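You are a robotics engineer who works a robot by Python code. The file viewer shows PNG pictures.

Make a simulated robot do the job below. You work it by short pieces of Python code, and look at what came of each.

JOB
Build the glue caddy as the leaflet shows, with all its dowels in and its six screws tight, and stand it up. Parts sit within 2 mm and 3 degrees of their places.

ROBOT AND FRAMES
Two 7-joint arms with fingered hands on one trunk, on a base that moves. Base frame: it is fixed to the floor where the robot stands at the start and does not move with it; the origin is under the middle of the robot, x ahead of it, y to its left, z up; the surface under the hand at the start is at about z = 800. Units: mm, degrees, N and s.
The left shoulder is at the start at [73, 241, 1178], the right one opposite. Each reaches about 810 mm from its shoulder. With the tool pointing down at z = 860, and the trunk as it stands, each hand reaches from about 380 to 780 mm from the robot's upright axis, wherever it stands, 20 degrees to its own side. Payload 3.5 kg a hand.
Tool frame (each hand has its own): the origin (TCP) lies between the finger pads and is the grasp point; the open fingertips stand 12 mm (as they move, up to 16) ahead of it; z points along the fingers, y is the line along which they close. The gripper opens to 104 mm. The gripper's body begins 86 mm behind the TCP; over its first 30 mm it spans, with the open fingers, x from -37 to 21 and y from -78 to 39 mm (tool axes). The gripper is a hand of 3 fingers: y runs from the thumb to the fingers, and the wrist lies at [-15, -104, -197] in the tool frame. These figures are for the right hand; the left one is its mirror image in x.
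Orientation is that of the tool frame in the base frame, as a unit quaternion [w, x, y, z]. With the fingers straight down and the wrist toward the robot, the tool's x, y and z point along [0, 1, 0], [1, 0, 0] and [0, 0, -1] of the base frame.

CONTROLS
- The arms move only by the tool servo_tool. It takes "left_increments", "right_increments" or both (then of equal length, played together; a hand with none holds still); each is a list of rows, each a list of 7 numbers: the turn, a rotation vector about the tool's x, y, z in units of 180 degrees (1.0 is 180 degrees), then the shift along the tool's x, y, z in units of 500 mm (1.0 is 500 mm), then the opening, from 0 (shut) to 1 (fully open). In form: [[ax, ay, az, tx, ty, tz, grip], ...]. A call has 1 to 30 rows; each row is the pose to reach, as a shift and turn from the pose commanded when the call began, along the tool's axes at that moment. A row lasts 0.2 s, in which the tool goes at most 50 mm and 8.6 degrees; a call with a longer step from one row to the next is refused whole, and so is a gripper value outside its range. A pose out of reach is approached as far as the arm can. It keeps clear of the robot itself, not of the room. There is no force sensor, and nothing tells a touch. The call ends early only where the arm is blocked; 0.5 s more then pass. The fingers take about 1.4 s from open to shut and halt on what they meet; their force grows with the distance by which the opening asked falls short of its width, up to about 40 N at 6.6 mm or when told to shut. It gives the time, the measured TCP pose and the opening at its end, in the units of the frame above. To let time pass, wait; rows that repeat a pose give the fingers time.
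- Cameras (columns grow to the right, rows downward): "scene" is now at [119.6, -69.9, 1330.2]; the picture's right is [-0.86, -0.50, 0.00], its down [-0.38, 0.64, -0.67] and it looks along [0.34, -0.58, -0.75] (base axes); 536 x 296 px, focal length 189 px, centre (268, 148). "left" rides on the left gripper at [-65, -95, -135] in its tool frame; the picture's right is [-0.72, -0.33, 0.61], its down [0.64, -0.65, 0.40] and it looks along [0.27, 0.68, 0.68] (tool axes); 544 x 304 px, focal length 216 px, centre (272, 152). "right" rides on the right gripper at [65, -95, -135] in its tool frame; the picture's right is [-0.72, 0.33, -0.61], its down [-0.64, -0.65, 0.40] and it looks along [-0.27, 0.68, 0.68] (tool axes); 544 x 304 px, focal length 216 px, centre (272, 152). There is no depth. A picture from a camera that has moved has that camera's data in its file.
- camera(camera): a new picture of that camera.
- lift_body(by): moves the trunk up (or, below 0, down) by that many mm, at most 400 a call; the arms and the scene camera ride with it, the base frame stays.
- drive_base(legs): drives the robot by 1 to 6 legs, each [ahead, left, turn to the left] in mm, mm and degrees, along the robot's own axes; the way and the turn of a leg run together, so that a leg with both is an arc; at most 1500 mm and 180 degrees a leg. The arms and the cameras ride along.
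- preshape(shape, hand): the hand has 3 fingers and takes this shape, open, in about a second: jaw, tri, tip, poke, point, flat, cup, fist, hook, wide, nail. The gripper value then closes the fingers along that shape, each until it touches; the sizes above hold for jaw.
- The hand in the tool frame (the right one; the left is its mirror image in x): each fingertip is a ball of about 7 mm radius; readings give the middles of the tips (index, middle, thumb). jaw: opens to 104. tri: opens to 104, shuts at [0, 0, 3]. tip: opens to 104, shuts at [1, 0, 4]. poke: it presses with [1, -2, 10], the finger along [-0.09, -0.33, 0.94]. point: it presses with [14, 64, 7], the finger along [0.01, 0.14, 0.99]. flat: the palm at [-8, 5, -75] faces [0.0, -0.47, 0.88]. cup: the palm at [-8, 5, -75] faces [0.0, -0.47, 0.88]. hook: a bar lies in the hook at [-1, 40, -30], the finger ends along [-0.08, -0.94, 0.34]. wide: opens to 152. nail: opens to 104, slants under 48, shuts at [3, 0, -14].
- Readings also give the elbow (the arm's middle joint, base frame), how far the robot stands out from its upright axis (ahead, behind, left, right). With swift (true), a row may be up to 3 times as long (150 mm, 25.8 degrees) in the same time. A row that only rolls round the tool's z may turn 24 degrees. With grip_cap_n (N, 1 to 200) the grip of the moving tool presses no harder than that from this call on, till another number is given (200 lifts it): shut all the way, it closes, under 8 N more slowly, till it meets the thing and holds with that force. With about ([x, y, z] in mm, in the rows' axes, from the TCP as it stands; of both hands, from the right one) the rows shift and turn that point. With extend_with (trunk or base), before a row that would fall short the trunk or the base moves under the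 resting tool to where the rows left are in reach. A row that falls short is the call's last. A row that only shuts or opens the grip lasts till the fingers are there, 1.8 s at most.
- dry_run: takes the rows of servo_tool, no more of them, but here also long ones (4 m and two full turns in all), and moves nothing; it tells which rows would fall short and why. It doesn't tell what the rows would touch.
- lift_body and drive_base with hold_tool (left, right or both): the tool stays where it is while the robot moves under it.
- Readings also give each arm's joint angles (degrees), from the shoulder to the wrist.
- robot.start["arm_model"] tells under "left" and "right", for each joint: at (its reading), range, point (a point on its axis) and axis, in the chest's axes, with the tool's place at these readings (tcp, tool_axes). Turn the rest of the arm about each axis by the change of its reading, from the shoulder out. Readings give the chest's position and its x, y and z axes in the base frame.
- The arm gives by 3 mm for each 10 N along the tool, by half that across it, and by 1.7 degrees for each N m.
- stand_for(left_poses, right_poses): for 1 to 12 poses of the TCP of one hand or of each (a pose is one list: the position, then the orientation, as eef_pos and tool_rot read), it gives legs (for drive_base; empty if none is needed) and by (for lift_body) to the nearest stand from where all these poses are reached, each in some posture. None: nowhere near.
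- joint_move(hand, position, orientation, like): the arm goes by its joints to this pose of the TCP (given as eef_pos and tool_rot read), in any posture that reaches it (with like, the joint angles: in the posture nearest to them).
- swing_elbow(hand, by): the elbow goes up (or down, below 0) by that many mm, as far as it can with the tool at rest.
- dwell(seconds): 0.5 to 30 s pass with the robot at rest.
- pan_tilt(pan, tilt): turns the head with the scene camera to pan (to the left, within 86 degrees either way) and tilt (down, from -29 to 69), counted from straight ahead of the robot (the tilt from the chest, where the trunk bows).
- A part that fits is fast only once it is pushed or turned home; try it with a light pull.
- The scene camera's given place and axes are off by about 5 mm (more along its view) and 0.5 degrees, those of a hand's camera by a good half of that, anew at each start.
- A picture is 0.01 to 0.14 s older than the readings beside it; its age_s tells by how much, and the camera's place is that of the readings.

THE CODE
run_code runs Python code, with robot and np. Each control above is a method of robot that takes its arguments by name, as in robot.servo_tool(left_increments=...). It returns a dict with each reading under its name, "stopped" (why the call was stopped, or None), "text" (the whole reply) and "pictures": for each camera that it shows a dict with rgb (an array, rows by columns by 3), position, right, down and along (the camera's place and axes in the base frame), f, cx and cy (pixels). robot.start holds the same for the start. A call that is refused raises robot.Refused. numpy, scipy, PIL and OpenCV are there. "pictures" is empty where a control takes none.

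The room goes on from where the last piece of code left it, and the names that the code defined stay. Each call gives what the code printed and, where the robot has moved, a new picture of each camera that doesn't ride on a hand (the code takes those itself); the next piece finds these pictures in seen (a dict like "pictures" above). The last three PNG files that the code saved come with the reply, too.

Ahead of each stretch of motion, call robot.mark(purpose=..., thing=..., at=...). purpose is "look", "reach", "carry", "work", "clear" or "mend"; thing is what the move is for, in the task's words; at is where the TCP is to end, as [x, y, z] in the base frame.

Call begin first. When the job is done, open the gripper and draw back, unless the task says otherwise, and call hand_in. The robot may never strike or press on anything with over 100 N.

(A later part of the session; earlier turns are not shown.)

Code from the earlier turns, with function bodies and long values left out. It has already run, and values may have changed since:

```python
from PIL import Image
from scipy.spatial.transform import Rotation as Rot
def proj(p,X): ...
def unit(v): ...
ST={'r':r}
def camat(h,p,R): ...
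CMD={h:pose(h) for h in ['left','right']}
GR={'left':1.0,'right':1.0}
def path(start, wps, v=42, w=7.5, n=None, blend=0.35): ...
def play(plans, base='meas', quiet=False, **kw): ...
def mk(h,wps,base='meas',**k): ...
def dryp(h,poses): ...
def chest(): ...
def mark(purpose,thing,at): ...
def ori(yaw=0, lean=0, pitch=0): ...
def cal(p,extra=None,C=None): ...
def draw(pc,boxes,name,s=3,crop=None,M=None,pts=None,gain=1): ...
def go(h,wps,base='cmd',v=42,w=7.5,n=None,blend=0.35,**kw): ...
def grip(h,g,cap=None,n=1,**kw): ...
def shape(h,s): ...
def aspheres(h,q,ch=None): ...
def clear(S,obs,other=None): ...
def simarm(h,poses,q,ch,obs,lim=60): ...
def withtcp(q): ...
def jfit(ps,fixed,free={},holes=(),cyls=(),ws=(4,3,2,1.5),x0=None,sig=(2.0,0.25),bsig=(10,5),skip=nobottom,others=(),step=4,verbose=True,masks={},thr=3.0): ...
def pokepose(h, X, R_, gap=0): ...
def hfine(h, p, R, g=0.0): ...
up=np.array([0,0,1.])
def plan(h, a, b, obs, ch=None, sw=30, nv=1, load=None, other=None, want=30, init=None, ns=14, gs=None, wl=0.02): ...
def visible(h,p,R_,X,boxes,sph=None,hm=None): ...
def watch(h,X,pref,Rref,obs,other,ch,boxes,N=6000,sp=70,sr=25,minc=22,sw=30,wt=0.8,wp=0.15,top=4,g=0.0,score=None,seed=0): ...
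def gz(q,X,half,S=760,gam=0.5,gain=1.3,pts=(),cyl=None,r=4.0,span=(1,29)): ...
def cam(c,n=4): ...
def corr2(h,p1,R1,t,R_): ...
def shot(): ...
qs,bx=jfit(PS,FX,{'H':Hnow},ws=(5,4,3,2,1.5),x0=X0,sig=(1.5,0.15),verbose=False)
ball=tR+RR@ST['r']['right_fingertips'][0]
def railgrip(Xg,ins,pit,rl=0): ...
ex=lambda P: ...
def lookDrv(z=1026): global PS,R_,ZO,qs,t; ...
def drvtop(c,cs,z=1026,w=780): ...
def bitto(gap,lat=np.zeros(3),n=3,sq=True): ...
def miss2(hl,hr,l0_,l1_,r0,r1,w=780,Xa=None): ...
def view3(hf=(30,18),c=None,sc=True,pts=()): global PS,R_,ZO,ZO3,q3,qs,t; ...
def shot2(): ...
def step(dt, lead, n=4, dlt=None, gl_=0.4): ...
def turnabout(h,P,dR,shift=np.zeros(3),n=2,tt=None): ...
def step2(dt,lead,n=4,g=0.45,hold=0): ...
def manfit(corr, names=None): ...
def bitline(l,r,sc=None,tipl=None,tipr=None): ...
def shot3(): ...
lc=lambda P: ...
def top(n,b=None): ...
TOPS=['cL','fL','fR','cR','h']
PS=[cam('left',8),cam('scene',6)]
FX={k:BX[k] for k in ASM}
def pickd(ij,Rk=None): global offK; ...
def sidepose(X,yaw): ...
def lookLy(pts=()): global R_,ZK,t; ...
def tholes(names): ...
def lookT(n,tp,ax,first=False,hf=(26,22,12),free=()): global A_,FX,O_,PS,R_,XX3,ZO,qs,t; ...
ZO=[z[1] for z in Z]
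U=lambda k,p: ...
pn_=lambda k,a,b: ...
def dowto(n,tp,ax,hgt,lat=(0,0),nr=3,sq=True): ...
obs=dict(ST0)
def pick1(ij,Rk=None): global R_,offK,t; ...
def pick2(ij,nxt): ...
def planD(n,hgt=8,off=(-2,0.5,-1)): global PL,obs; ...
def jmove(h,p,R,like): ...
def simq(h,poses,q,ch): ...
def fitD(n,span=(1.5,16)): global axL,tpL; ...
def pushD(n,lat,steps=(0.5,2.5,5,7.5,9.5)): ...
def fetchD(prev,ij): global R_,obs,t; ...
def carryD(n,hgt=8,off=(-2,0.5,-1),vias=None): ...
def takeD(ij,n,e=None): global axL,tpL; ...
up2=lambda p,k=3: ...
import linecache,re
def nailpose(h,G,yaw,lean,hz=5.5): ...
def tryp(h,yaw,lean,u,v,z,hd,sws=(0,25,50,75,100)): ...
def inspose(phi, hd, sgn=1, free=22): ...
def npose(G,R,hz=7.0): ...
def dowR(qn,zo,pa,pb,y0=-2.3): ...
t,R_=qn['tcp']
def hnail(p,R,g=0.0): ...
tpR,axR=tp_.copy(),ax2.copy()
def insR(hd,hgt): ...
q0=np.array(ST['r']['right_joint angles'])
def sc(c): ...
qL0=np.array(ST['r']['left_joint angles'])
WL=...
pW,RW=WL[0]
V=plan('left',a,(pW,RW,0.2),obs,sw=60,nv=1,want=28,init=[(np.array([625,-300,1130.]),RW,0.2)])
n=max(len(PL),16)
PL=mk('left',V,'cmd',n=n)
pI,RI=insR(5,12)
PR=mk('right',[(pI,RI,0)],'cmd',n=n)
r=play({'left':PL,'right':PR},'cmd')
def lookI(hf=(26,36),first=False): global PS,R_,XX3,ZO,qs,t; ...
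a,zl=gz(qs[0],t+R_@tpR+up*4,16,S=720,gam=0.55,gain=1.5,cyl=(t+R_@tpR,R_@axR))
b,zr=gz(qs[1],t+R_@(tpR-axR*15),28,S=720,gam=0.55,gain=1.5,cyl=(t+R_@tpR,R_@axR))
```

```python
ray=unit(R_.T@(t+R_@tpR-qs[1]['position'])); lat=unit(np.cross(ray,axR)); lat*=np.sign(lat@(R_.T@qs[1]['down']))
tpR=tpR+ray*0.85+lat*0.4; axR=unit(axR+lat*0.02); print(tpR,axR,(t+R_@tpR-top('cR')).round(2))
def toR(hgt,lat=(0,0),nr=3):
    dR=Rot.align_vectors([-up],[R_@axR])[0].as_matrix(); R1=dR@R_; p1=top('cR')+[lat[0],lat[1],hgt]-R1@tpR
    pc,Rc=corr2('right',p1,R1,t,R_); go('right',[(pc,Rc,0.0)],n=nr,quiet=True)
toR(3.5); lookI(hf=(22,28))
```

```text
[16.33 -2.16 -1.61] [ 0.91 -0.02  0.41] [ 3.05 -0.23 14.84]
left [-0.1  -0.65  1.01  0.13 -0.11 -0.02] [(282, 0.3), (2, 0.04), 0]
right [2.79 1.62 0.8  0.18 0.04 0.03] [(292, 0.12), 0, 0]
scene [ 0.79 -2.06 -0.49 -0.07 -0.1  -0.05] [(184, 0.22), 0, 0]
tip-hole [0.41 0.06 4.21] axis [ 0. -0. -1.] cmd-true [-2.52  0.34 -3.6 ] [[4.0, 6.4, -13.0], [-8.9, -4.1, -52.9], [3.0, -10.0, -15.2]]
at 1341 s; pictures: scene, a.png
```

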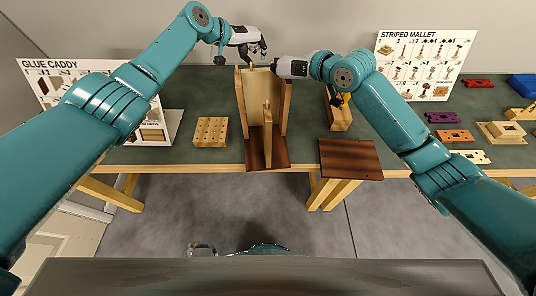

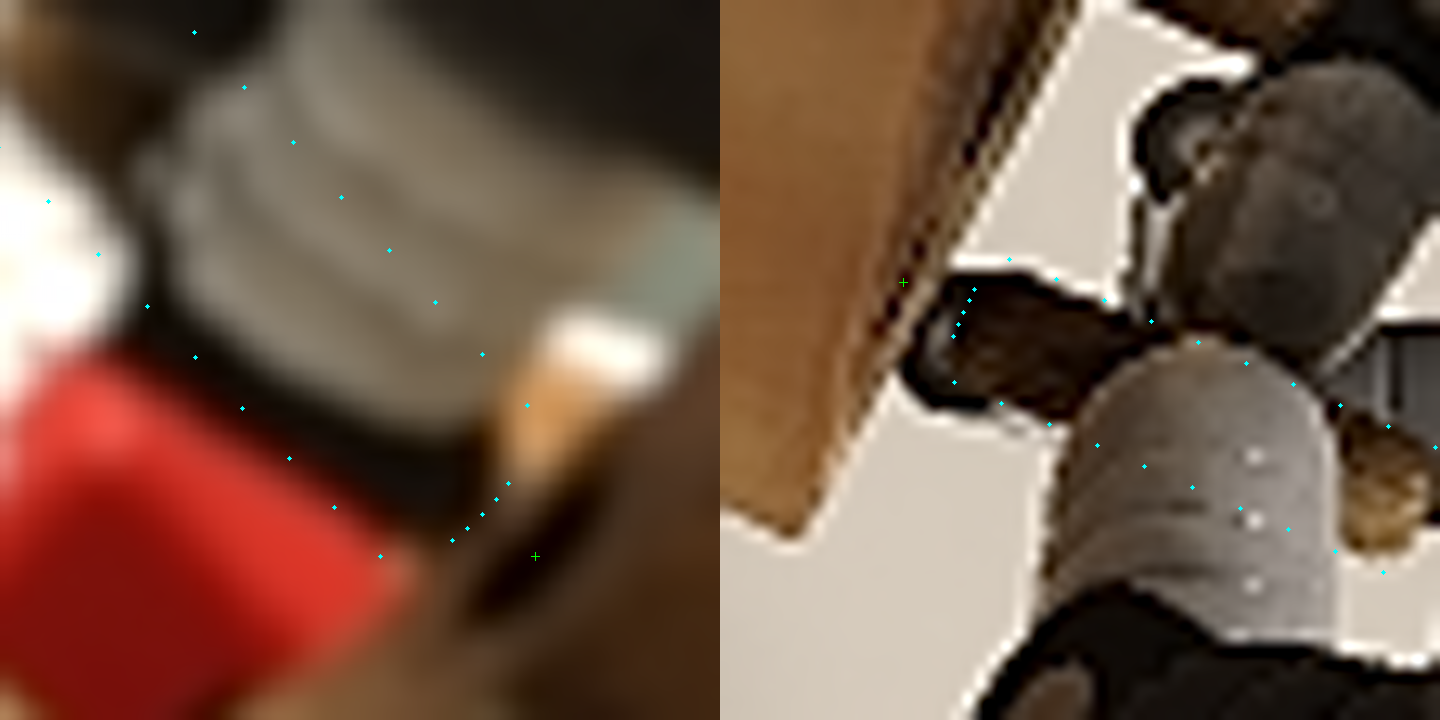

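```python
PS=[cam('left',40),cam('right',30)]; ql,qr=[withtcp(cal(p,x)) for p,x in zip(PS,XX3)]; X=top('cR')
a,zl=gz(ql,X+up*5,16,S=720,gam=0.45,gain=1.9,cyl=(t+R_@tpR,R_@axR),pts=[X])
b,zr=gz(qr,X+up*7,18,S=720,gam=0.45,gain=1.9,cyl=(t+R_@tpR,R_@axR),pts=[X])
Image.fromarray(np.hstack([a,b])).save('a.png')
```

```text
at 1341 s; pictures: a.png
```

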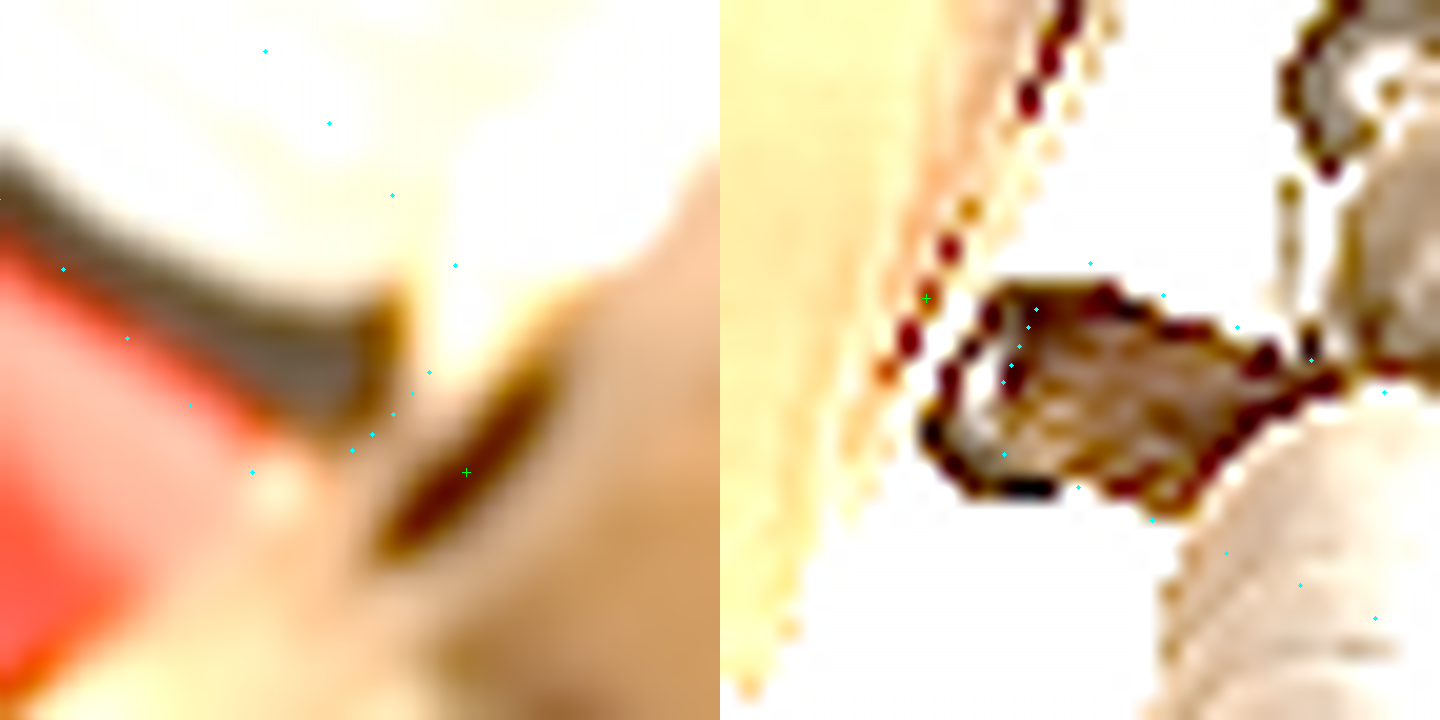

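```python
tpR=tpR+R_.T@np.array([0.74,-0.31,0])
mark('work','dowel',CMD['right'][0]-up*8)
pc,Rc=CMD['right']; c0=pc+[-1.2,0.25,0]
play({'right':[(c0-up*d,Rc,0) for d in (1.5,3.5)]},'cmd',quiet=True)
def lookI2():
    global qs,PS,t,R_,XX3
    PS=[cam('left',30),cam('right',20),cam('scene',6)]
    qs,_=jfit(PS,FX,{},holes=tholes([]),ws=(4,3,2,1.5),x0=XX3,sig=(2,0.15),verbose=True); XX3=[q['x'] for q in qs]; t,R_=qs[1]['tcp']; X=top('cR')
    print('tip-hole',(t+R_@tpR-X).round(2),'axis',(R_@axR).round(3),'cmd-true',(CMD['right'][0]-t).round(2),ST['r']['right_fingertips'])
    a,zl=gz(qs[0],X+up*8,24,S=720,gam=0.55,gain=1.45,cyl=(t+R_@tpR,R_@axR),pts=[X])
    b,zr=gz(qs[1],X+up*13,28,S=720,gam=0.55,gain=1.45,cyl=(t+R_@tpR,R_@axR),pts=[X,X+up*27,X+up*30])
    Image.fromarray(np.hstack([a,b])).save('a.png')
lookI2()
```

```text
left [-0.16 -0.63  0.98  0.13 -0.1  -0.  ] [(276, 0.3), 0, 0]
right [ 0.1   1.88 -0.45  0.07  0.03  0.  ] [(278, 0.12), 0, 0]
scene [ 0.73 -2.26 -0.13 -0.09 -0.1  -0.06] [(181, 0.21), 0, 0]
tip-hole [ 0.27 -0.39  0.62] axis [ 0.  0. -1.] cmd-true [-2.83  0.75 -3.52] [[4.0, 6.4, -13.0], [-8.9, -4.1, -52.9], [3.0, -10.0, -15.2]]
at 1342 s; pictures: scene, a.png
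```

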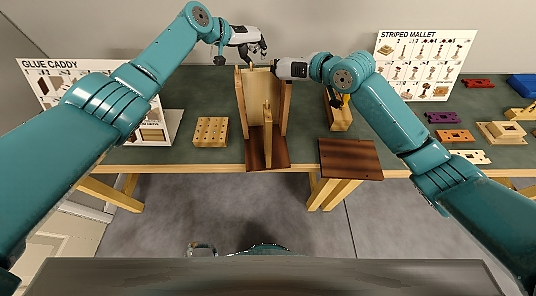

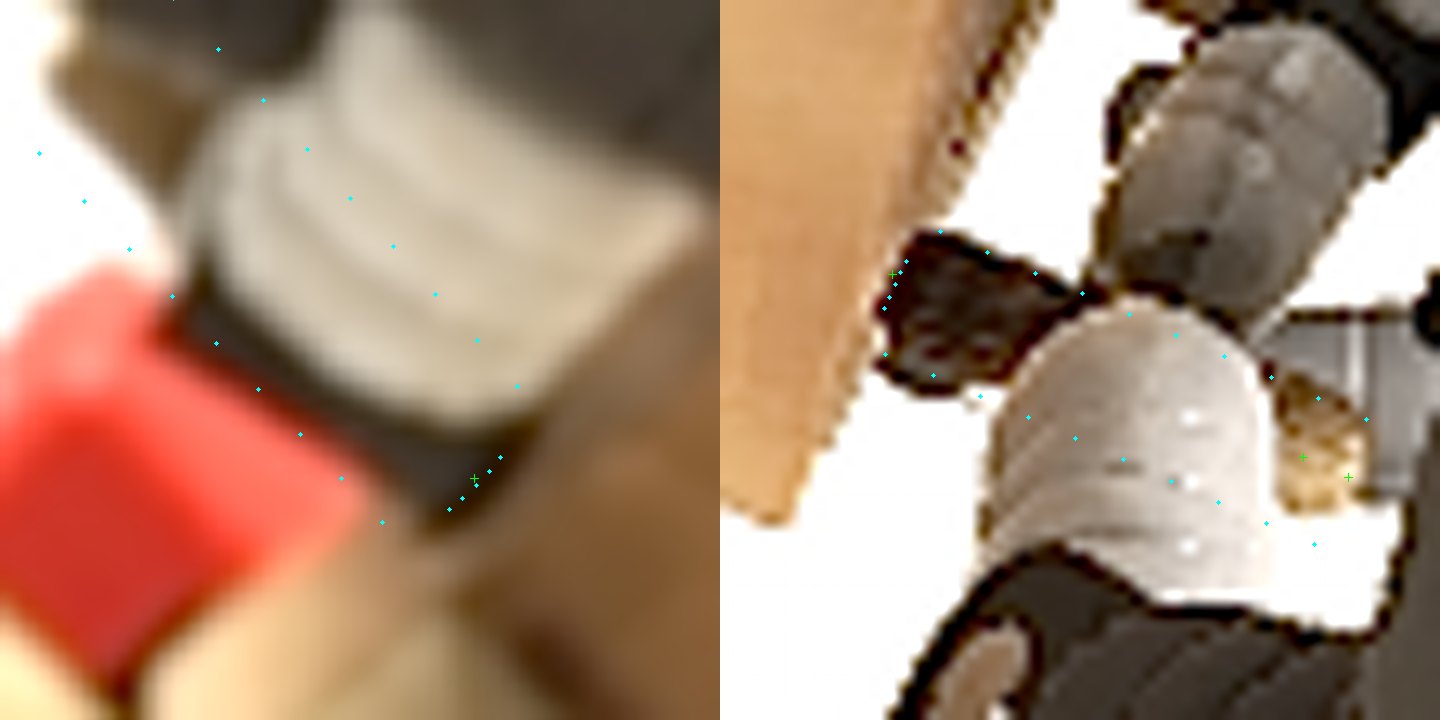

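```python
from scipy.ndimage import map_coordinates
def prof(q,P0,ax,hs,span=9):
    out=[]
    for h_ in hs:
        Pc=P0+ax*h_; d=unit(Pc-q['position']); n_=unit(np.cross(ax,d)); n_*=np.sign(n_[0]); s=np.arange(-span,span+.01,0.5)
        uv=proj(q,Pc+s[:,None]*n_); v=np.stack([map_coordinates(q['rgbf'][...,c],[uv[:,1],uv[:,0]],order=1) for c in range(3)],1); out.append(v)
    return s,np.mean(out,0),n_
np.set_printoptions(linewidth=250)
s,v,n_=prof(qs[0],top('cR'),up,(24,25,26,27)); print(n_); print(s); print(v.T.round().astype(int))
s,v,n_=prof(qs[0],top('fR'),up,(16,18,20,22)); print(n_); print(v.T.round().astype(int))
s,v,n_=prof(qs[0],top('fL'),up,(16,18,20,22)); print(n_); print(v.T.round().astype(int))
s,v,n_=prof(qs[1],top('cR'),up,(4,5,6)); print(n_); print(v.T.round().astype(int))
s,v,n_=prof(qs[1],top('cR'),up,(27,28,29)); print(n_); print(v.T.round().astype(int))
```

```text
[ 0.95  0.31 -0.  ]
[-9.  -8.5 -8.  -7.5 -7.  -6.5 -6.  -5.5 -5.  -4.5 -4.  -3.5 -3.  -2.5 -2.  -1.5 -1.  -0.5  0.   0.5  1.   1.5  2.   2.5  3.   3.5  4.   4.5  5.   5.5  6.   6.5  7.   7.5  8.   8.5  9. ]
[[  5   6   6   6   7   8   9   9  10  11  13  15  18  23  27  29  30  31  32  35  38  47  72 120 171 205 218 217 222 231 240 242 238 231 225 224 231]
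 [  4   5   5   5   6   6   7   7   8   8   9  11  14  17  20  21  20  20  20  22  25  34  60 110 162 196 208 207 212 222 230 232 226 218 211 211 218]
 [  3   4   4   4   4   4   5   5   5   6   7   8   9  11  13  12  10   9   8   9  12  23  49  99 151 183 195 193 197 207 215 216 209 199 192 192 201]]
[ 0.9   0.44 -0.  ]
[[ 91  90  90  90  88  84  75  67  64  82 112 137 147 147 143 138 132 128 122 114 109 104  97  91  95 120 161 194 213 220 226 230 231 231 230 226 219]
 [ 31  32  33  34  33  31  25  20  22  44  76 101 111 110 106 101  96  92  86  78  73  68  62  57  67  98 145 181 201 209 215 218 219 219 218 214 207]
 [ 18  19  20  21  21  19  15  10   7  20  43  60  65  63  59  54  50  47  42  36  32  30  27  27  42  78 128 166 186 193 198 201 203 202 201 198 191]]
[ 0.76  0.65 -0.  ]
[[143 140 134 124 114 102  88  78  73  85 129 177 195 194 187 177 170 159 143 132 122 107  96  87  77  73  79  84  82  80  77  74  72  73  76  78  81]
 [124 122 117 109 100  90  80  71  66  72 105 143 157 156 150 140 134 123 107  97  87  72  61  52  44  46  62  78  83  83  81  78  75  76  78  80  82]
 [ 92  92  89  83  77  70  61  54  49  49  70  98 106 105  99  90  85  75  60  51  43  32  25  20  17  24  44  62  68  68  66  63  61  62  64  67  68]]
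[ 0.62 -0.78 -0.  ]
[[173 174 174 174 174 174 173 175 184 189 122  30   4   5   7   6   7   6   5   5   6   7   8  11  12  16  20  17  13  57 136 183 181 174 174 174 175]
 [162 162 163 162 162 162 162 164 174 180 114  25   1   2   2   2   3   3   2   2   2   3   3   5   5   9  13  11   8  51 128 173 170 164 163 163 163]
 [147 147 148 147 147 147 147 150 160 167 104  21   1   0   1   1   1   1   1   0   1   1   1   2   3   6   9   7   4  46 118 161 156 149 149 149 149]]
[ 0.62 -0.78 -0.  ]
[[ 27  39  45  47  50  53  59  60  60  51  37  36  46  52  64  64  69  89  92  96 101  97  90  82 107 154 182 174 167 161 161 157 154 152 153 159 124]
 [ 23  35  41  43  45  49  54  55  54  43  26  22  29  33  43  41  45  63  66  68  74  70  63  59  87 138 169 163 156 151 151 148 145 143 144 151 117]
 [ 19  32  37  39  42  45  51  51  49  36  18  11  15  16  24  19  21  37  37  37  42  37  33  31  64 119 154 149 144 140 140 137 134 133 135 143 111]]
at 1342 s; pictures: none, as the robot has not moved
```

```python
play({'right':[(c0-up*d+[0.1,0.1,0],Rc,0) for d in (5.5,7.5)]},'cmd',quiet=True)
lookI2()
```

```text
left [-0.12 -0.52  0.8   0.17 -0.18 -0.05] [(260, 0.3), 0, 0]
right [ 2.03  3.16  0.26  0.06  0.17 -0.06] [(268, 0.12), 0, 0]
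scene [ 0.53 -2.04 -0.02 -0.07 -0.08 -0.08] [(182, 0.22), 0, 0]
tip-hole [ 0.22 -0.33 -2.68] axis [ 0.01  0.   -1.  ] cmd-true [-2.65  0.81 -4.25] [[4.0, 6.4, -13.0], [-8.9, -4.1, -52.9], [3.0, -10.0, -15.2]]
at 1342 s; pictures: scene, a.png
```

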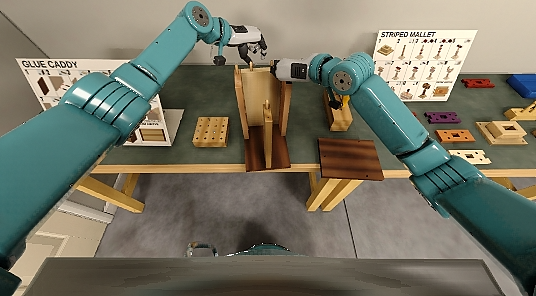

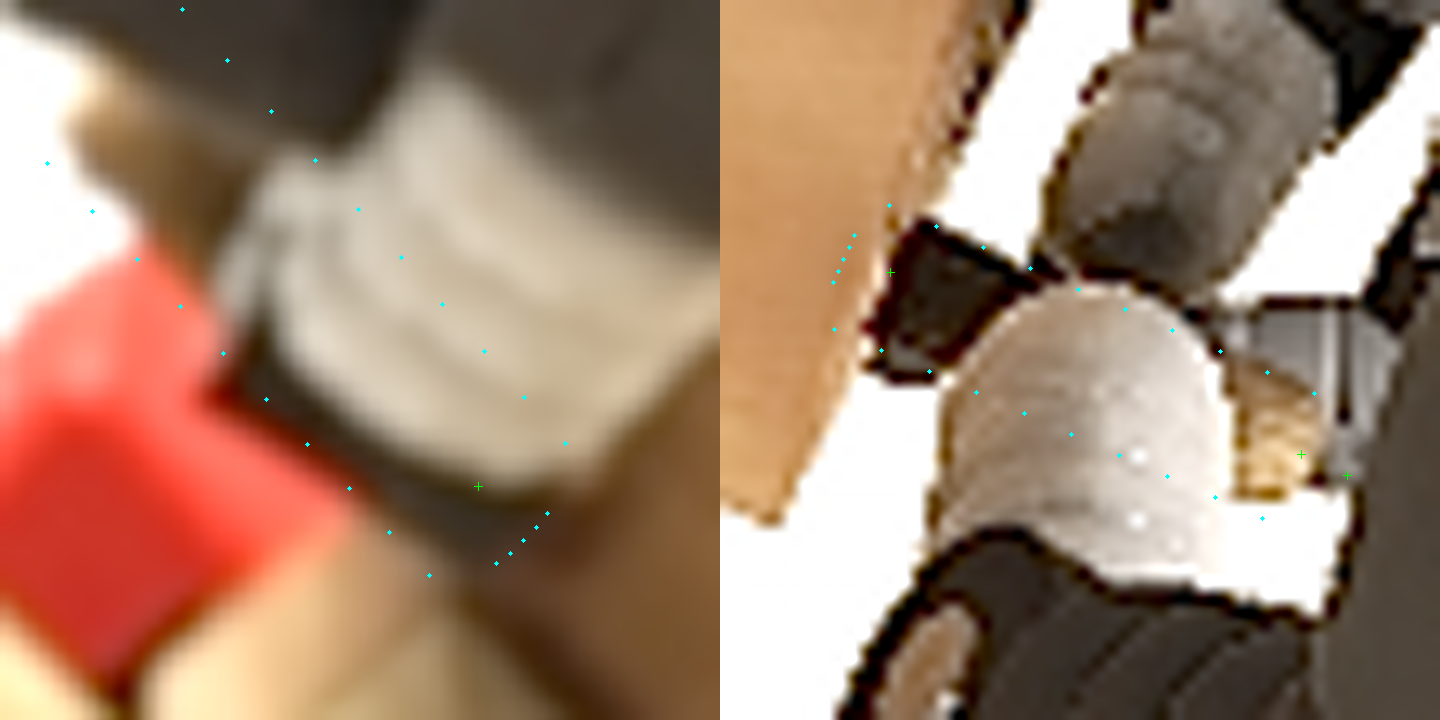

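```python
play({'right':[(c0-up*d+[0.2,0.1,0],Rc,0) for d in (9,10.2)]},'cmd',quiet=True)
lookI2()
```

```text
left [-0.22 -0.7   0.5   0.27 -0.22  0.02] [(259, 0.35), 0, 0]
right [1.35 1.55 1.31 0.01 0.13 0.1 ] [(241, 0.12), 0, 0]
scene [ 0.27 -2.09 -0.61 -0.08 -0.05 -0.03] [(179, 0.24), 0, 0]
tip-hole [-0.03 -0.05 -5.62] axis [ 0.01  0.   -1.  ] cmd-true [-2.3   0.52 -4.  ] [[4.0, 6.4, -13.0], [-9.2, -3.1, -55.5], [2.0, -11.0, -15.0]]
at 1343 s; pictures: scene, a.png
```

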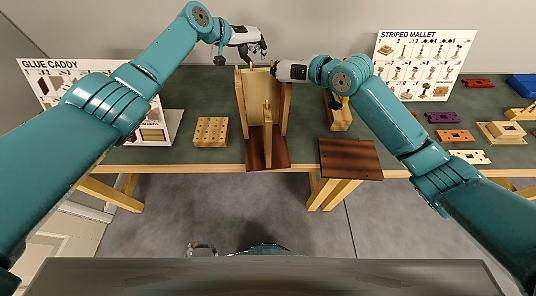

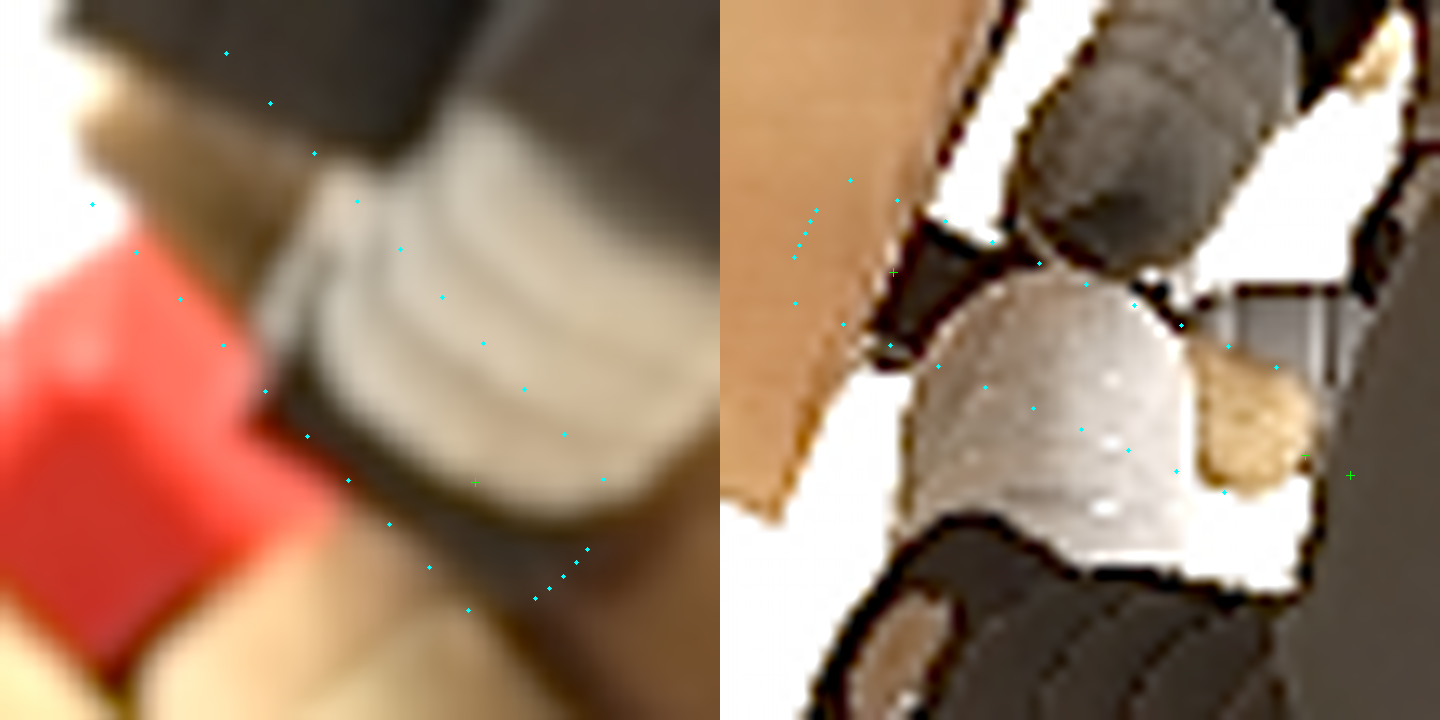

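```python
ks=sorted([k for k in linecache.cache if re.match(r'code\d+$',k)],key=lambda k:int(k[4:]))
hit=[k for k in ks if 'ppose(' in ''.join(linecache.cache[k][2])]
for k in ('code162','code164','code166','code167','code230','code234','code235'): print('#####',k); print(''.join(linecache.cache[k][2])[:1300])
obs['dcR']=(top('cR')+up*14,np.eye(3),(9,9,28))
q0=np.array(ST['r']['right_joint angles']); print(q0)
pc,Rc=CMD['right']
for Rp in (ori(60,0,10),ori(60,0,25),ori(75,-10,15),ori(45,0,15)):
    P_=path((pc,Rc,0.14),[(pc-Rc[:,2]*25+up*10,Rc,0.14),(pokepose('right',top('cR')+up*27,Rp,25),Rp,0)])
    q=simarm('right',P_,q0,chest(),obs,lim=20)
    for n in ('fR','fL','cL','h'):
        q=simarm('right',[(pokepose('right',top(n)+up*27,Rp,5),Rp,0),(pokepose('right',top(n)+up*12,Rp,0),Rp,0)],q,chest(),obs,lim=20)
    print()
```

```text
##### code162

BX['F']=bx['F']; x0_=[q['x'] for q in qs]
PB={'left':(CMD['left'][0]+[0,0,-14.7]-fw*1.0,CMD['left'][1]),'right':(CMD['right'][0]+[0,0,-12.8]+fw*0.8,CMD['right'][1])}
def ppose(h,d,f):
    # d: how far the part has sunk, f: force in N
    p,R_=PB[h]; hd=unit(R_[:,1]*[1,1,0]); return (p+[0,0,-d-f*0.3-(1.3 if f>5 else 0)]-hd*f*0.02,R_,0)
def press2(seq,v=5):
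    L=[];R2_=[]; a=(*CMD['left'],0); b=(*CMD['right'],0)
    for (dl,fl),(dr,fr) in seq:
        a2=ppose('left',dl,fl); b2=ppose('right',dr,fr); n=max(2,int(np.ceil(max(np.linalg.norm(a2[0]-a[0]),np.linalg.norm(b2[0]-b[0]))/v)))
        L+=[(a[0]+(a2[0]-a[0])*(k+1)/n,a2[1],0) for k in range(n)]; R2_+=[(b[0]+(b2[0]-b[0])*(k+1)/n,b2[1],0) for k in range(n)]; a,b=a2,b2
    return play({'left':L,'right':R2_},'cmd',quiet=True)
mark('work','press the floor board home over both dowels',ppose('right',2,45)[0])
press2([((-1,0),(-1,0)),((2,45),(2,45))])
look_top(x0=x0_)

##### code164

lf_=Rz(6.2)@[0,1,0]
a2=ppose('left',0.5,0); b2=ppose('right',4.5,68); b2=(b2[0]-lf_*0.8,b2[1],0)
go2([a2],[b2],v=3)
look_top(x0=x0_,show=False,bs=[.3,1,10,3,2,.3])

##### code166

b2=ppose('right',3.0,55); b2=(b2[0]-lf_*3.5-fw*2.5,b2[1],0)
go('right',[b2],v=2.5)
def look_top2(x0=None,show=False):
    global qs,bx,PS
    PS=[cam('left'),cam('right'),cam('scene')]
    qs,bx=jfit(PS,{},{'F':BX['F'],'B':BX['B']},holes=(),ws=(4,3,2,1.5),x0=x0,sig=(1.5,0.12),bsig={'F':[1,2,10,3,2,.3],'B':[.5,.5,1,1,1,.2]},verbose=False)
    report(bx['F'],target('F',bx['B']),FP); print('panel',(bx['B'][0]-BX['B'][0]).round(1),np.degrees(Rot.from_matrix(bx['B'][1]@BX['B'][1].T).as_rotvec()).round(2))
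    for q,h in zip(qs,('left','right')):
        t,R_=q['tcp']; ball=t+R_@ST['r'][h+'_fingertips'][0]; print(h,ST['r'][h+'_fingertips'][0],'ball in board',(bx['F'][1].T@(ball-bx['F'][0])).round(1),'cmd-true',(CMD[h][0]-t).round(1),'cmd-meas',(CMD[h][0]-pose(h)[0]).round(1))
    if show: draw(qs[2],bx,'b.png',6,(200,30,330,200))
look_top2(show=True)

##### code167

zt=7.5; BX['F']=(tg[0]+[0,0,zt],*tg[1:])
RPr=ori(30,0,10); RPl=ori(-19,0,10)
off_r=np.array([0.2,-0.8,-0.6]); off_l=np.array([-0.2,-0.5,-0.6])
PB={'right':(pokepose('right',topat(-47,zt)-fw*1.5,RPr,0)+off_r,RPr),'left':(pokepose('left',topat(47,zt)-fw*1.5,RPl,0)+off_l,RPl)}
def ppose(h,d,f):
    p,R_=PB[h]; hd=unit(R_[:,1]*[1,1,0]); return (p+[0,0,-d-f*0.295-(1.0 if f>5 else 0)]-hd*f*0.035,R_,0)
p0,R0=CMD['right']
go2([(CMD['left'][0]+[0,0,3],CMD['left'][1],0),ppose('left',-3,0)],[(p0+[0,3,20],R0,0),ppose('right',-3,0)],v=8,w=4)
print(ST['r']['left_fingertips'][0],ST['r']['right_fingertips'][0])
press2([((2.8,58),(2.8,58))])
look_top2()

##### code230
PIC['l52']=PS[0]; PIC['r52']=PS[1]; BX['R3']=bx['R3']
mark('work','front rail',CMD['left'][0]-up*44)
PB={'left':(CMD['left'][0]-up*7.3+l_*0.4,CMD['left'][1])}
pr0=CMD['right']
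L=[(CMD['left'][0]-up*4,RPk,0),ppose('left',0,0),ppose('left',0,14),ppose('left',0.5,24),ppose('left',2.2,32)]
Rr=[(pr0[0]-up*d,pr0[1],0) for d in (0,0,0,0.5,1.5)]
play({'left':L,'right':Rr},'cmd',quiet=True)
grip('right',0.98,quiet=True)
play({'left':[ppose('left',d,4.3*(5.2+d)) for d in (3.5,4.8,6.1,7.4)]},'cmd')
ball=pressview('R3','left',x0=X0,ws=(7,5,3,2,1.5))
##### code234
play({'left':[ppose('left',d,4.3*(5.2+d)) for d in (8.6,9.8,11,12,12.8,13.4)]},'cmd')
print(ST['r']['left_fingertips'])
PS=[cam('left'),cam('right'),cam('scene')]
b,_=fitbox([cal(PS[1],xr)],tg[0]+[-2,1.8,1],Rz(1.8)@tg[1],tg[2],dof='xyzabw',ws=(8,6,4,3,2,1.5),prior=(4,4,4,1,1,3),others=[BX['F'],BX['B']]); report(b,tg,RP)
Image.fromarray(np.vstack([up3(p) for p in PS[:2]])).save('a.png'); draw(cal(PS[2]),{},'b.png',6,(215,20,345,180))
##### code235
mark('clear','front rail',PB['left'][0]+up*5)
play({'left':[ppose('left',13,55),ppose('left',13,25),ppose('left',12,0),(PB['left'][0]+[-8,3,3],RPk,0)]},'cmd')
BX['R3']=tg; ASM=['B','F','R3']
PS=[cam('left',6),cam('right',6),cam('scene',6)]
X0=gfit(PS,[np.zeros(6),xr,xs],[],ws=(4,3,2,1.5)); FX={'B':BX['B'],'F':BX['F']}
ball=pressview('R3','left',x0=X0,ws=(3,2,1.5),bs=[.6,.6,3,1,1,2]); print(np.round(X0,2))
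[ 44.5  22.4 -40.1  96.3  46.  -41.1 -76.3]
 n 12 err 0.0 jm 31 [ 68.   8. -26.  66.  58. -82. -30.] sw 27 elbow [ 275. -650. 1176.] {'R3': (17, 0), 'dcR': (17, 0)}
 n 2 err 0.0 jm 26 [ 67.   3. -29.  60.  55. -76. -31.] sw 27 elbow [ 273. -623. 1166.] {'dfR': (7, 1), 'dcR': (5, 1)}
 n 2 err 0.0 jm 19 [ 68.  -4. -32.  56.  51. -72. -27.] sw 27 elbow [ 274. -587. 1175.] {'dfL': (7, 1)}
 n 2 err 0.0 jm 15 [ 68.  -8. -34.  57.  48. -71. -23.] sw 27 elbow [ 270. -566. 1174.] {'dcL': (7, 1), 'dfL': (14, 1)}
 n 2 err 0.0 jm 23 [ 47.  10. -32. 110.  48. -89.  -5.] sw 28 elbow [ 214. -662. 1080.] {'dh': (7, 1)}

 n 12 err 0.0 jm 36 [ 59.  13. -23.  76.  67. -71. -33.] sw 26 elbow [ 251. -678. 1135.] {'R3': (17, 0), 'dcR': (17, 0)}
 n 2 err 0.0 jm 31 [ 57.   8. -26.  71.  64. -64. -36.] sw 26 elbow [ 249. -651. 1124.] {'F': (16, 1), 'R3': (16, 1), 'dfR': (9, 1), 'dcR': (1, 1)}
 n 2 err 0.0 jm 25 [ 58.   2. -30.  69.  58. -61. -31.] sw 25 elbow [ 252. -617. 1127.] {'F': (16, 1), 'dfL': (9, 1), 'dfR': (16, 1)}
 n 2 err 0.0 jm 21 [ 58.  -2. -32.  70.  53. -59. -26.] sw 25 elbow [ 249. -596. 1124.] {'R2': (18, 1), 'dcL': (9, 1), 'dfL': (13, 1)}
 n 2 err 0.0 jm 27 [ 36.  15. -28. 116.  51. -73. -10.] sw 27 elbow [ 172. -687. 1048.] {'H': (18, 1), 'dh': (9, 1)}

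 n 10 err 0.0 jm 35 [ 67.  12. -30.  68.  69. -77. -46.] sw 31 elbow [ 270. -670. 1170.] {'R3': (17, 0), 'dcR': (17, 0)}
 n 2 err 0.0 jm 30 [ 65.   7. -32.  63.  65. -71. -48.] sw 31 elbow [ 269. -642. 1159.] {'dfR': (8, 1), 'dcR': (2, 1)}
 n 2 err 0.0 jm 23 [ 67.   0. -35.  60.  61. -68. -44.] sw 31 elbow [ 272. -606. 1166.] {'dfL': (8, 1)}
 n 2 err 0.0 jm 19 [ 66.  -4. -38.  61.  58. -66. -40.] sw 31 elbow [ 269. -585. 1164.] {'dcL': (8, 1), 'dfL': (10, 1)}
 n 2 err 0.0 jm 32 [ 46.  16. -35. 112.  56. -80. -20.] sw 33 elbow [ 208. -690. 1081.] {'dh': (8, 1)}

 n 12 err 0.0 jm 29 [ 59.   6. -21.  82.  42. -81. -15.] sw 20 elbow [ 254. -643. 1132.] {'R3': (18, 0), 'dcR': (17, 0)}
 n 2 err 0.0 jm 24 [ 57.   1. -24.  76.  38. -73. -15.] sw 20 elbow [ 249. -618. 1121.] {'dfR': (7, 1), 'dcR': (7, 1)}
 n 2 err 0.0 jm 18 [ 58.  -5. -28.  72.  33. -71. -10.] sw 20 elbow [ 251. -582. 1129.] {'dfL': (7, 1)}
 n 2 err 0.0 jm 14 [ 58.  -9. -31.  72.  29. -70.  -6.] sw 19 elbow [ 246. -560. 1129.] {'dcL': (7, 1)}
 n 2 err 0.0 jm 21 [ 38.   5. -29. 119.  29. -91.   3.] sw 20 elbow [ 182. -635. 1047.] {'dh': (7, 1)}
at 1343 s; pictures: none, as the robot has not moved
```

```python
Rp=ori(55,0,14)
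pc,Rc=CMD['right']
mark('clear','dowel',pc-Rc[:,2]*25+up*12)
grip('right',0.14,quiet=True); print(ST['r']['right_fingertips'])
pP=pokepose('right',top('cR')+up*27,Rp,30)+[-4,-8,0]
PR=mk('right',[(pc-Rc[:,2]*14+up*4,Rc,0.14),(pc-Rc[:,2]*28+up*24,Rc,0.14),(pP,Rp,0.1)],'cmd')
simarm('right',PR,np.array(ST['r']['right_joint angles']),chest(),obs,lim=20)
cl=[round(min(clear(hnail(*x),obs).values())) for x in PR]; print(cl)
pl,Rl=CMD['left']; SL=np.vstack([hfine('left',pl,Rl,0.2),aspheres('left',np.array(ST['r']['left_joint angles']),chest())])
print([round(clear(hfine('right',*x),{},SL)['other']) for x in PR])
for n in TOPS: print(n,round(clear(hfine('right',pokepose('right',top(n)+up*12,Rp,0),Rp),{},SL)['other']),end='; ')
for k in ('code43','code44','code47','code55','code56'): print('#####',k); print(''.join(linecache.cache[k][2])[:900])
```

```text
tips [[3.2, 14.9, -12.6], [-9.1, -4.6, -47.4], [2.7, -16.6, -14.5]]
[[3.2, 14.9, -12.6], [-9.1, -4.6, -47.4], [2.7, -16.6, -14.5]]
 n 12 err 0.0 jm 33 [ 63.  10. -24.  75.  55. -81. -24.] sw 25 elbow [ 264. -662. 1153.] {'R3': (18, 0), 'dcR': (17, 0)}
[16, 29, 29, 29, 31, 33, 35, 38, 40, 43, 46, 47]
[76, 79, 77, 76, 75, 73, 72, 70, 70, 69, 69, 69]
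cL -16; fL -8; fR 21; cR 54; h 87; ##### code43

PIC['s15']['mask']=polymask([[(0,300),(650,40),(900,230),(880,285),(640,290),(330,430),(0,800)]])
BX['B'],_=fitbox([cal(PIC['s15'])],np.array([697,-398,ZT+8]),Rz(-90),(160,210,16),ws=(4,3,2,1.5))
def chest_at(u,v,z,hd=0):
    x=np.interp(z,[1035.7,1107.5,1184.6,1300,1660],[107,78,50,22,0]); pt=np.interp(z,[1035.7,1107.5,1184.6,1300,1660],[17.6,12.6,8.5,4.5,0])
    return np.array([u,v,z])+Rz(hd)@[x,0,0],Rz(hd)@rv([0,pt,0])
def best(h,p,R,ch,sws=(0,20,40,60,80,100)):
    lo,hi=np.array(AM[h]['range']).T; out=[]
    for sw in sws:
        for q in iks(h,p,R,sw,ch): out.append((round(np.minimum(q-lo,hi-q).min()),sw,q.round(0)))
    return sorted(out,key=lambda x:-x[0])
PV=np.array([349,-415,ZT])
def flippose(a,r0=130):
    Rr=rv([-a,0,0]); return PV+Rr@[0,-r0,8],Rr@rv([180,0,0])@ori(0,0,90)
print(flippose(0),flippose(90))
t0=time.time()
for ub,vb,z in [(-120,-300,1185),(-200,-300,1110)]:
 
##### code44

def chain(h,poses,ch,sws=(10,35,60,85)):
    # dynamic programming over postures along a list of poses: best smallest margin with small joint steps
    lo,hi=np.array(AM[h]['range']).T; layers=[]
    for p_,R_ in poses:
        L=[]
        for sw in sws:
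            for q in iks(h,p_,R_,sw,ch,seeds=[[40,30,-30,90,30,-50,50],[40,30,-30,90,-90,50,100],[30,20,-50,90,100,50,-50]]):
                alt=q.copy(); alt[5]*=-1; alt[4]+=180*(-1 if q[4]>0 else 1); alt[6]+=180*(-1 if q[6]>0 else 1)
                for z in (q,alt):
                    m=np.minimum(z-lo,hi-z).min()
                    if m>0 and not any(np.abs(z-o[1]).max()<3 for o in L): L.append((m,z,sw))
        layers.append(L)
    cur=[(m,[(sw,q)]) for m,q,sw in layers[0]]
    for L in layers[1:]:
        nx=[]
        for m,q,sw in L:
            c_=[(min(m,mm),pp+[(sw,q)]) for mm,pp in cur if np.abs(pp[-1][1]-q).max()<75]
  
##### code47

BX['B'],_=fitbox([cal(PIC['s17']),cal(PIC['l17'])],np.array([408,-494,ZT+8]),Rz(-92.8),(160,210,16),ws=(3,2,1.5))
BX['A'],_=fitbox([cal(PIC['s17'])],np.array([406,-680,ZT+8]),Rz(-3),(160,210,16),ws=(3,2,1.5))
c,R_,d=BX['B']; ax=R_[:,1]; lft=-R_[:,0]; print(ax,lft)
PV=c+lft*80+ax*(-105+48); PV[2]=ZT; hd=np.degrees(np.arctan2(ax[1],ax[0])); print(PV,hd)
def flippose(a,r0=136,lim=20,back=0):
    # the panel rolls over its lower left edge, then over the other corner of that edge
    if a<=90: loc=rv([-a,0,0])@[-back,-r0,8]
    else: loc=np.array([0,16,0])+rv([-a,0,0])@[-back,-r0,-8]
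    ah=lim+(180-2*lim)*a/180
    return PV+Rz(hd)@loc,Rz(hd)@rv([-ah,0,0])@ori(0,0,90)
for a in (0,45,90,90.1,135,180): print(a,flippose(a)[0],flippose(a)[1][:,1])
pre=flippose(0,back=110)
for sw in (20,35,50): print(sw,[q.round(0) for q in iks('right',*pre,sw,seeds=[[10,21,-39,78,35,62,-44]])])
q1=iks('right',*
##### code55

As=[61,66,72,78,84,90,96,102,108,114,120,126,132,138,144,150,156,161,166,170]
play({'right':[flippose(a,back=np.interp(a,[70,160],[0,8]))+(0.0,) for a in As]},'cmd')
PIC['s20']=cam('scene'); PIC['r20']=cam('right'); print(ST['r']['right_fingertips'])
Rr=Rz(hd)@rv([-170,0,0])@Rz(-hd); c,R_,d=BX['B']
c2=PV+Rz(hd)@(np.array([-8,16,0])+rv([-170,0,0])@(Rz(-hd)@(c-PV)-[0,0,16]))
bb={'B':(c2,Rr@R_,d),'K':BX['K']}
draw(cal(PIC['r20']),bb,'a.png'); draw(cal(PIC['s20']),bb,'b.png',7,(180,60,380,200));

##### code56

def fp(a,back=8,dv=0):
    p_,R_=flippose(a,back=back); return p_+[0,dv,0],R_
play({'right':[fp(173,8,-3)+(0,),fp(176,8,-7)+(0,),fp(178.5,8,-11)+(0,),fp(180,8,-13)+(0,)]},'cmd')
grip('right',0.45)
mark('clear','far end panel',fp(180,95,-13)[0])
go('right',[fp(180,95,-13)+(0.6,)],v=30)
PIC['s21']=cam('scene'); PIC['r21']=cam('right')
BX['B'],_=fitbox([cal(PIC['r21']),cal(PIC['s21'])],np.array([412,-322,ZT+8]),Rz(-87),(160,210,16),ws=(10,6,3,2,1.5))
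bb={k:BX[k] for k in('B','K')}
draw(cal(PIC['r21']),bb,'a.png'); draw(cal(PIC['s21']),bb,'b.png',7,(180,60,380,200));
at 1345 s; pictures: scene
```

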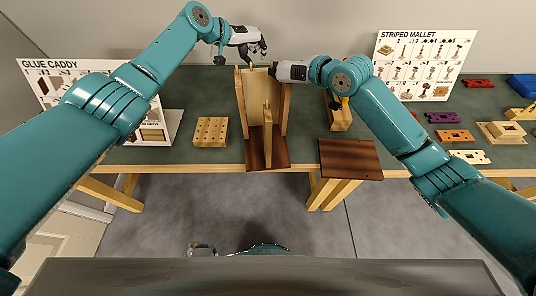

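```python
pl,Rl=CMD['left']; pW2=pl+[-6,82,0]
PL=mk('left',[(pW2,Rl,0.2)],'cmd',n=len(PR)); qL=simarm('left',PL,np.array(ST['r']['left_joint angles']),chest(),obs,lim=40)
SL=np.vstack([hfine('left',pW2,Rl,0.2),aspheres('left',qL,chest())])
for n in TOPS: print(n,round(clear(hfine('right',pokepose('right',top(n)+up*12,Rp,0),Rp),{},SL)['other']),proj(camat('left',pW2,Rl),top(n)+up*27).round(),end='; ')
r=play({'right':PR,'left':PL},'cmd'); print('short' in r['text'])
shape('right','poke'); GR['right']=0
def lookPk(n,hh=27,hf=(26,30),ws=(4,3,2,1.5),show=True):
    global qs,PS,t,R_,XX3,ZO,ball
    PS=[cam('left',10),cam('right',8),cam('scene',5)]
    qs,_=jfit(PS,FX,{},holes=tholes([]),ws=ws,x0=XX3,sig=(2,0.15),verbose=False); XX3=[q['x'] for q in qs]; t,R_=qs[1]['tcp']; X=top(n)
    ball=t+R_@np.array(ST['r']['right_fingertips'][0])
    print(n,'ball-hole',(ball-X).round(2),'cmd-true',(CMD['right'][0]-t).round(2),ST['r']['right_fingertips'][0],np.round(XX3[1][:3],1),np.round(XX3[0][:3],1))
    if show:
        Z=[gz(q,X+up*(hh*0.5+8),k,S=700,pts=[X,X+up*hh,X+up*12,ball],gam=0.75,gain=1.2) for q,k in zip(qs[:2],hf)]; ZO=[z[1] for z in Z]
        Image.fromarray(np.hstack([z[0] for z in Z])).save('a.png')
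lookPk('cR',hf=(36,50))
```

```text
n 12 err 0.0 jm 30 [ 69.  17. -42.  47.  84. -54. -56.] sw 45 elbow [ 269.  -71. 1176.] {'F': (26, 0), 'R2': (27, 2), 'dcL': (30, 1), 'dfL': (31, 0)}
cL 24 [329.  60.]; fL 35 [317.  43.]; fR 81 [322.  13.]; cR 121 [333. -12.]; h 153 [ 789. -488.]; right p [ 556.55 -445.4  1136.1 ] z [ 0.14  0.2  -0.97] y [0.56 0.8  0.24] open 10.4 cmd-meas [ 1.35  0.8  -1.05] 0.33 q [64.4, 11.6, -26.5, 75.4, 57.9, -79.2, -22.6]
left p [ 633.55 -267.46 1049.  ] z [ 0.28 -0.23 -0.93] y [ 0.46 -0.82  0.34] open 19.7 cmd-meas [ 1.04  0.88 -1.83] 0.39 q [69.4, 17.9, -44.4, 47.4, 86.0, -53.5, -55.8]
t 1347.4 stopped None
False
poke 0.0 [[1.4, 5.1, 3.9], [-9.6, -3.7, -45.0], [12.4, 0.8, -37.8]]
cR ball-hole [ 0.79 -4.24 67.08] cmd-true [-0.98  1.01 -2.76] [1.4, 5.1, 3.9] [ 1.8 -0.7 -1.7] [-0.9 -1.2  0.4]
at 1349 s; pictures: scene, a.png
```

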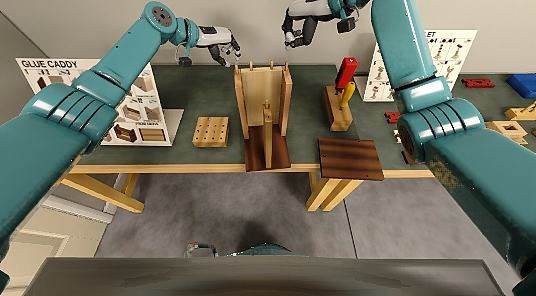

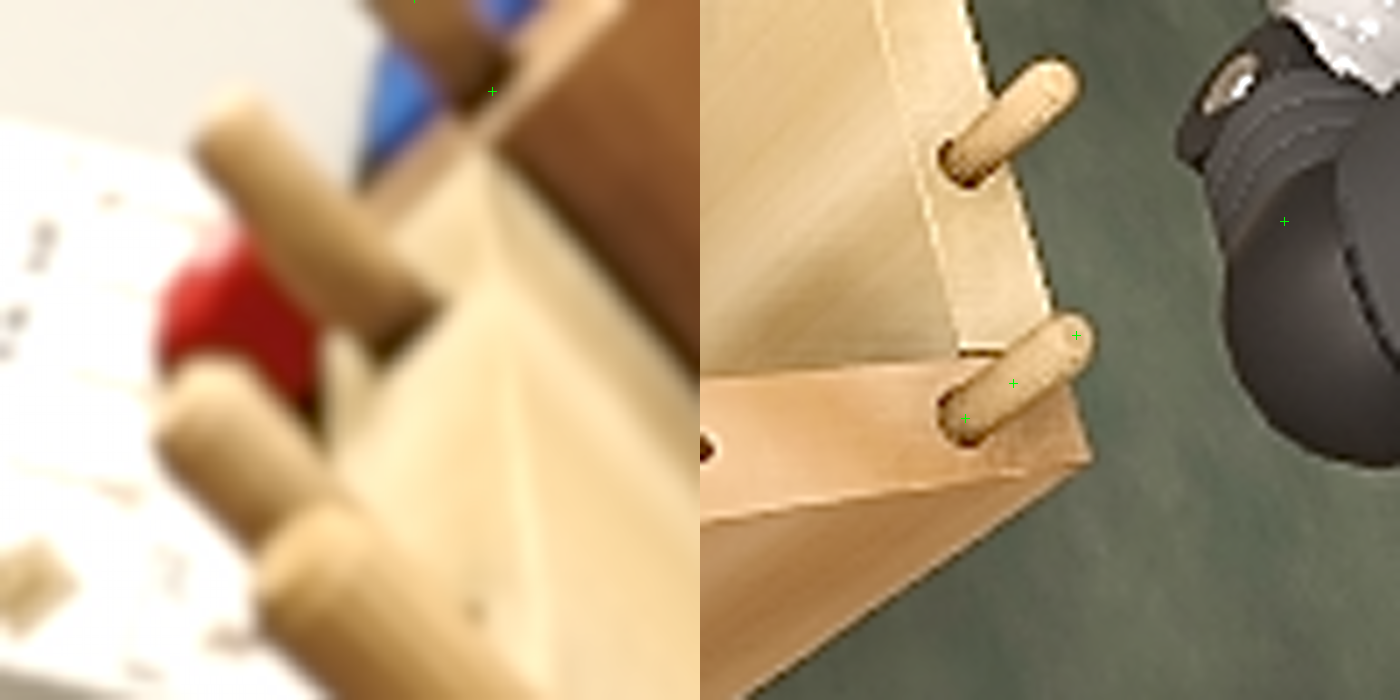

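```python
Xs=[top(n)+up*h_ for n in ('cR','fR','fL','cL') for h_ in (12,42)]
oth=np.vstack([hfine('right',pokepose('right',top(n)+up*12,Rp,0),Rp) for n in ('cL','fL')])
def watch2(h,Xs,pref,Rref,oth,**k):
    # the other hand counts for clearance only
    global visible
    v0=visible; visible=lambda h,p,R_,X,b,s=None,hm=None: v0(h,p,R_,X,b,None,hm)
    try: return watch(h,Xs,pref,Rref,obs,oth,chest(),None,**k)
    finally: visible=v0
def sc2(c):
    d=top('fR')-c['position']; hd=np.degrees(np.arctan2(d[1],d[0])); uv=proj(c,np.array(Xs))
    return 2*max(0,-68-hd)+1.0*max(0,35-uv[:,1].min())
WL=watch2('left',Xs,CMD['left'][0],CMD['left'][1],oth,N=5000,sw=45,score=sc2,g=0.2,wt=1.5,wp=0.5,sp=30,sr=14,minc=24)
for p,R in WL[:2]:
    simarm('left',mk('left',[(p,R,0.2)],'cmd'),np.array(ST['r']['left_joint angles']),chest(),obs,lim=40); print(proj(camat('left',p,R),np.array(Xs+[top('h')+up*27])).round().tolist())
```

```text
213 tcp [ 648. -307. 1064.] z [ 0.26 -0.52 -0.82] y [ 0.73 -0.45  0.52] cam [ 504. -240. 1141.] dist 144 turn 31
213 tcp [ 652. -306. 1073.] z [ 0.29 -0.49 -0.82] y [ 0.7  -0.48  0.54] cam [ 506. -240. 1145.] dist 144 turn 28
214 tcp [ 643. -306. 1060.] z [ 0.21 -0.51 -0.83] y [ 0.75 -0.45  0.48] cam [ 504. -239. 1145.] dist 145 turn 31
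214 tcp [ 647. -302. 1076.] z [ 0.28 -0.47 -0.84] y [ 0.67 -0.53  0.52] cam [ 502. -234. 1149.] dist 152 turn 25
 n 6 err 0.0 jm 39 [ 63.  16. -40.  51.  86. -40. -32.] sw 42 elbow [ 260.  -78. 1151.] {'F': (39, 5), 'R2': (32, 5)}
[[460.0, 75.0], [449.0, 34.0], [429.0, 103.0], [415.0, 59.0], [401.0, 153.0], [380.0, 99.0], [399.0, 214.0], [369.0, 142.0], [-14062.0, 3754.0]]
 n 5 err 0.0 jm 39 [ 64.  16. -40.  51.  86. -39. -34.] sw 42 elbow [ 262.  -78. 1155.] {'R2': (39, 4)}
[[464.0, 73.0], [450.0, 34.0], [435.0, 104.0], [418.0, 61.0], [411.0, 158.0], [387.0, 105.0], [417.0, 222.0], [381.0, 152.0], [-8190.0, 2583.0]]
at 1349 s; pictures: none, as the robot has not moved
```

```python
pW2,RW2=WL[1]; offP=CMD['right'][0]-t
pP=pokepose('right',top('cR')+up*26.6,Rp,5)+offP*[1,1,0.3]
mark('reach','dowel',pP)
PL=mk('left',[(pW2,RW2,0.2)],'cmd',n=5); PR=mk('right',[(pP,Rp,0)],'cmd',n=5)
r=play({'right':PR,'left':PL},'cmd'); print('short' in r['text'])
lookPk('cR',hf=(34,40))
Image.fromarray(gz(qs[2],top('cR')+up*25,14,S=560,gam=0.9,gain=1.0,pts=[top('cR'),top('cR')+up*27,ball])[0]).save('b.png')
```

```text
right p [ 560.33 -435.4  1109.4 ] z [ 0.14  0.2  -0.97] y [0.55 0.8  0.24] open 0.0 cmd-meas [ 0.59 -0.18 -0.58] 0.2 q [63.1, 12.8, -30.9, 74.3, 59.5, -73.9, -22.8]
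left p [ 650.73 -307.33 1073.1 ] z [ 0.29 -0.49 -0.82] y [ 0.69 -0.48  0.54] open 19.7 cmd-meas [ 1.42  1.11 -0.36] 0.14 q [64.0, 15.5, -39.3, 51.2, 85.6, -39.5, -34.6]
t 1350.4 stopped None
False
cR ball-hole [-0.41  0.54 40.62] cmd-true [-1.03  1.74 -2.74] [2.9, -0.1, 2.8] [ 2.5  0.  -1.1] [-3.  -1.  -0.7]
at 1350 s; pictures: scene, a.png, b.png
```

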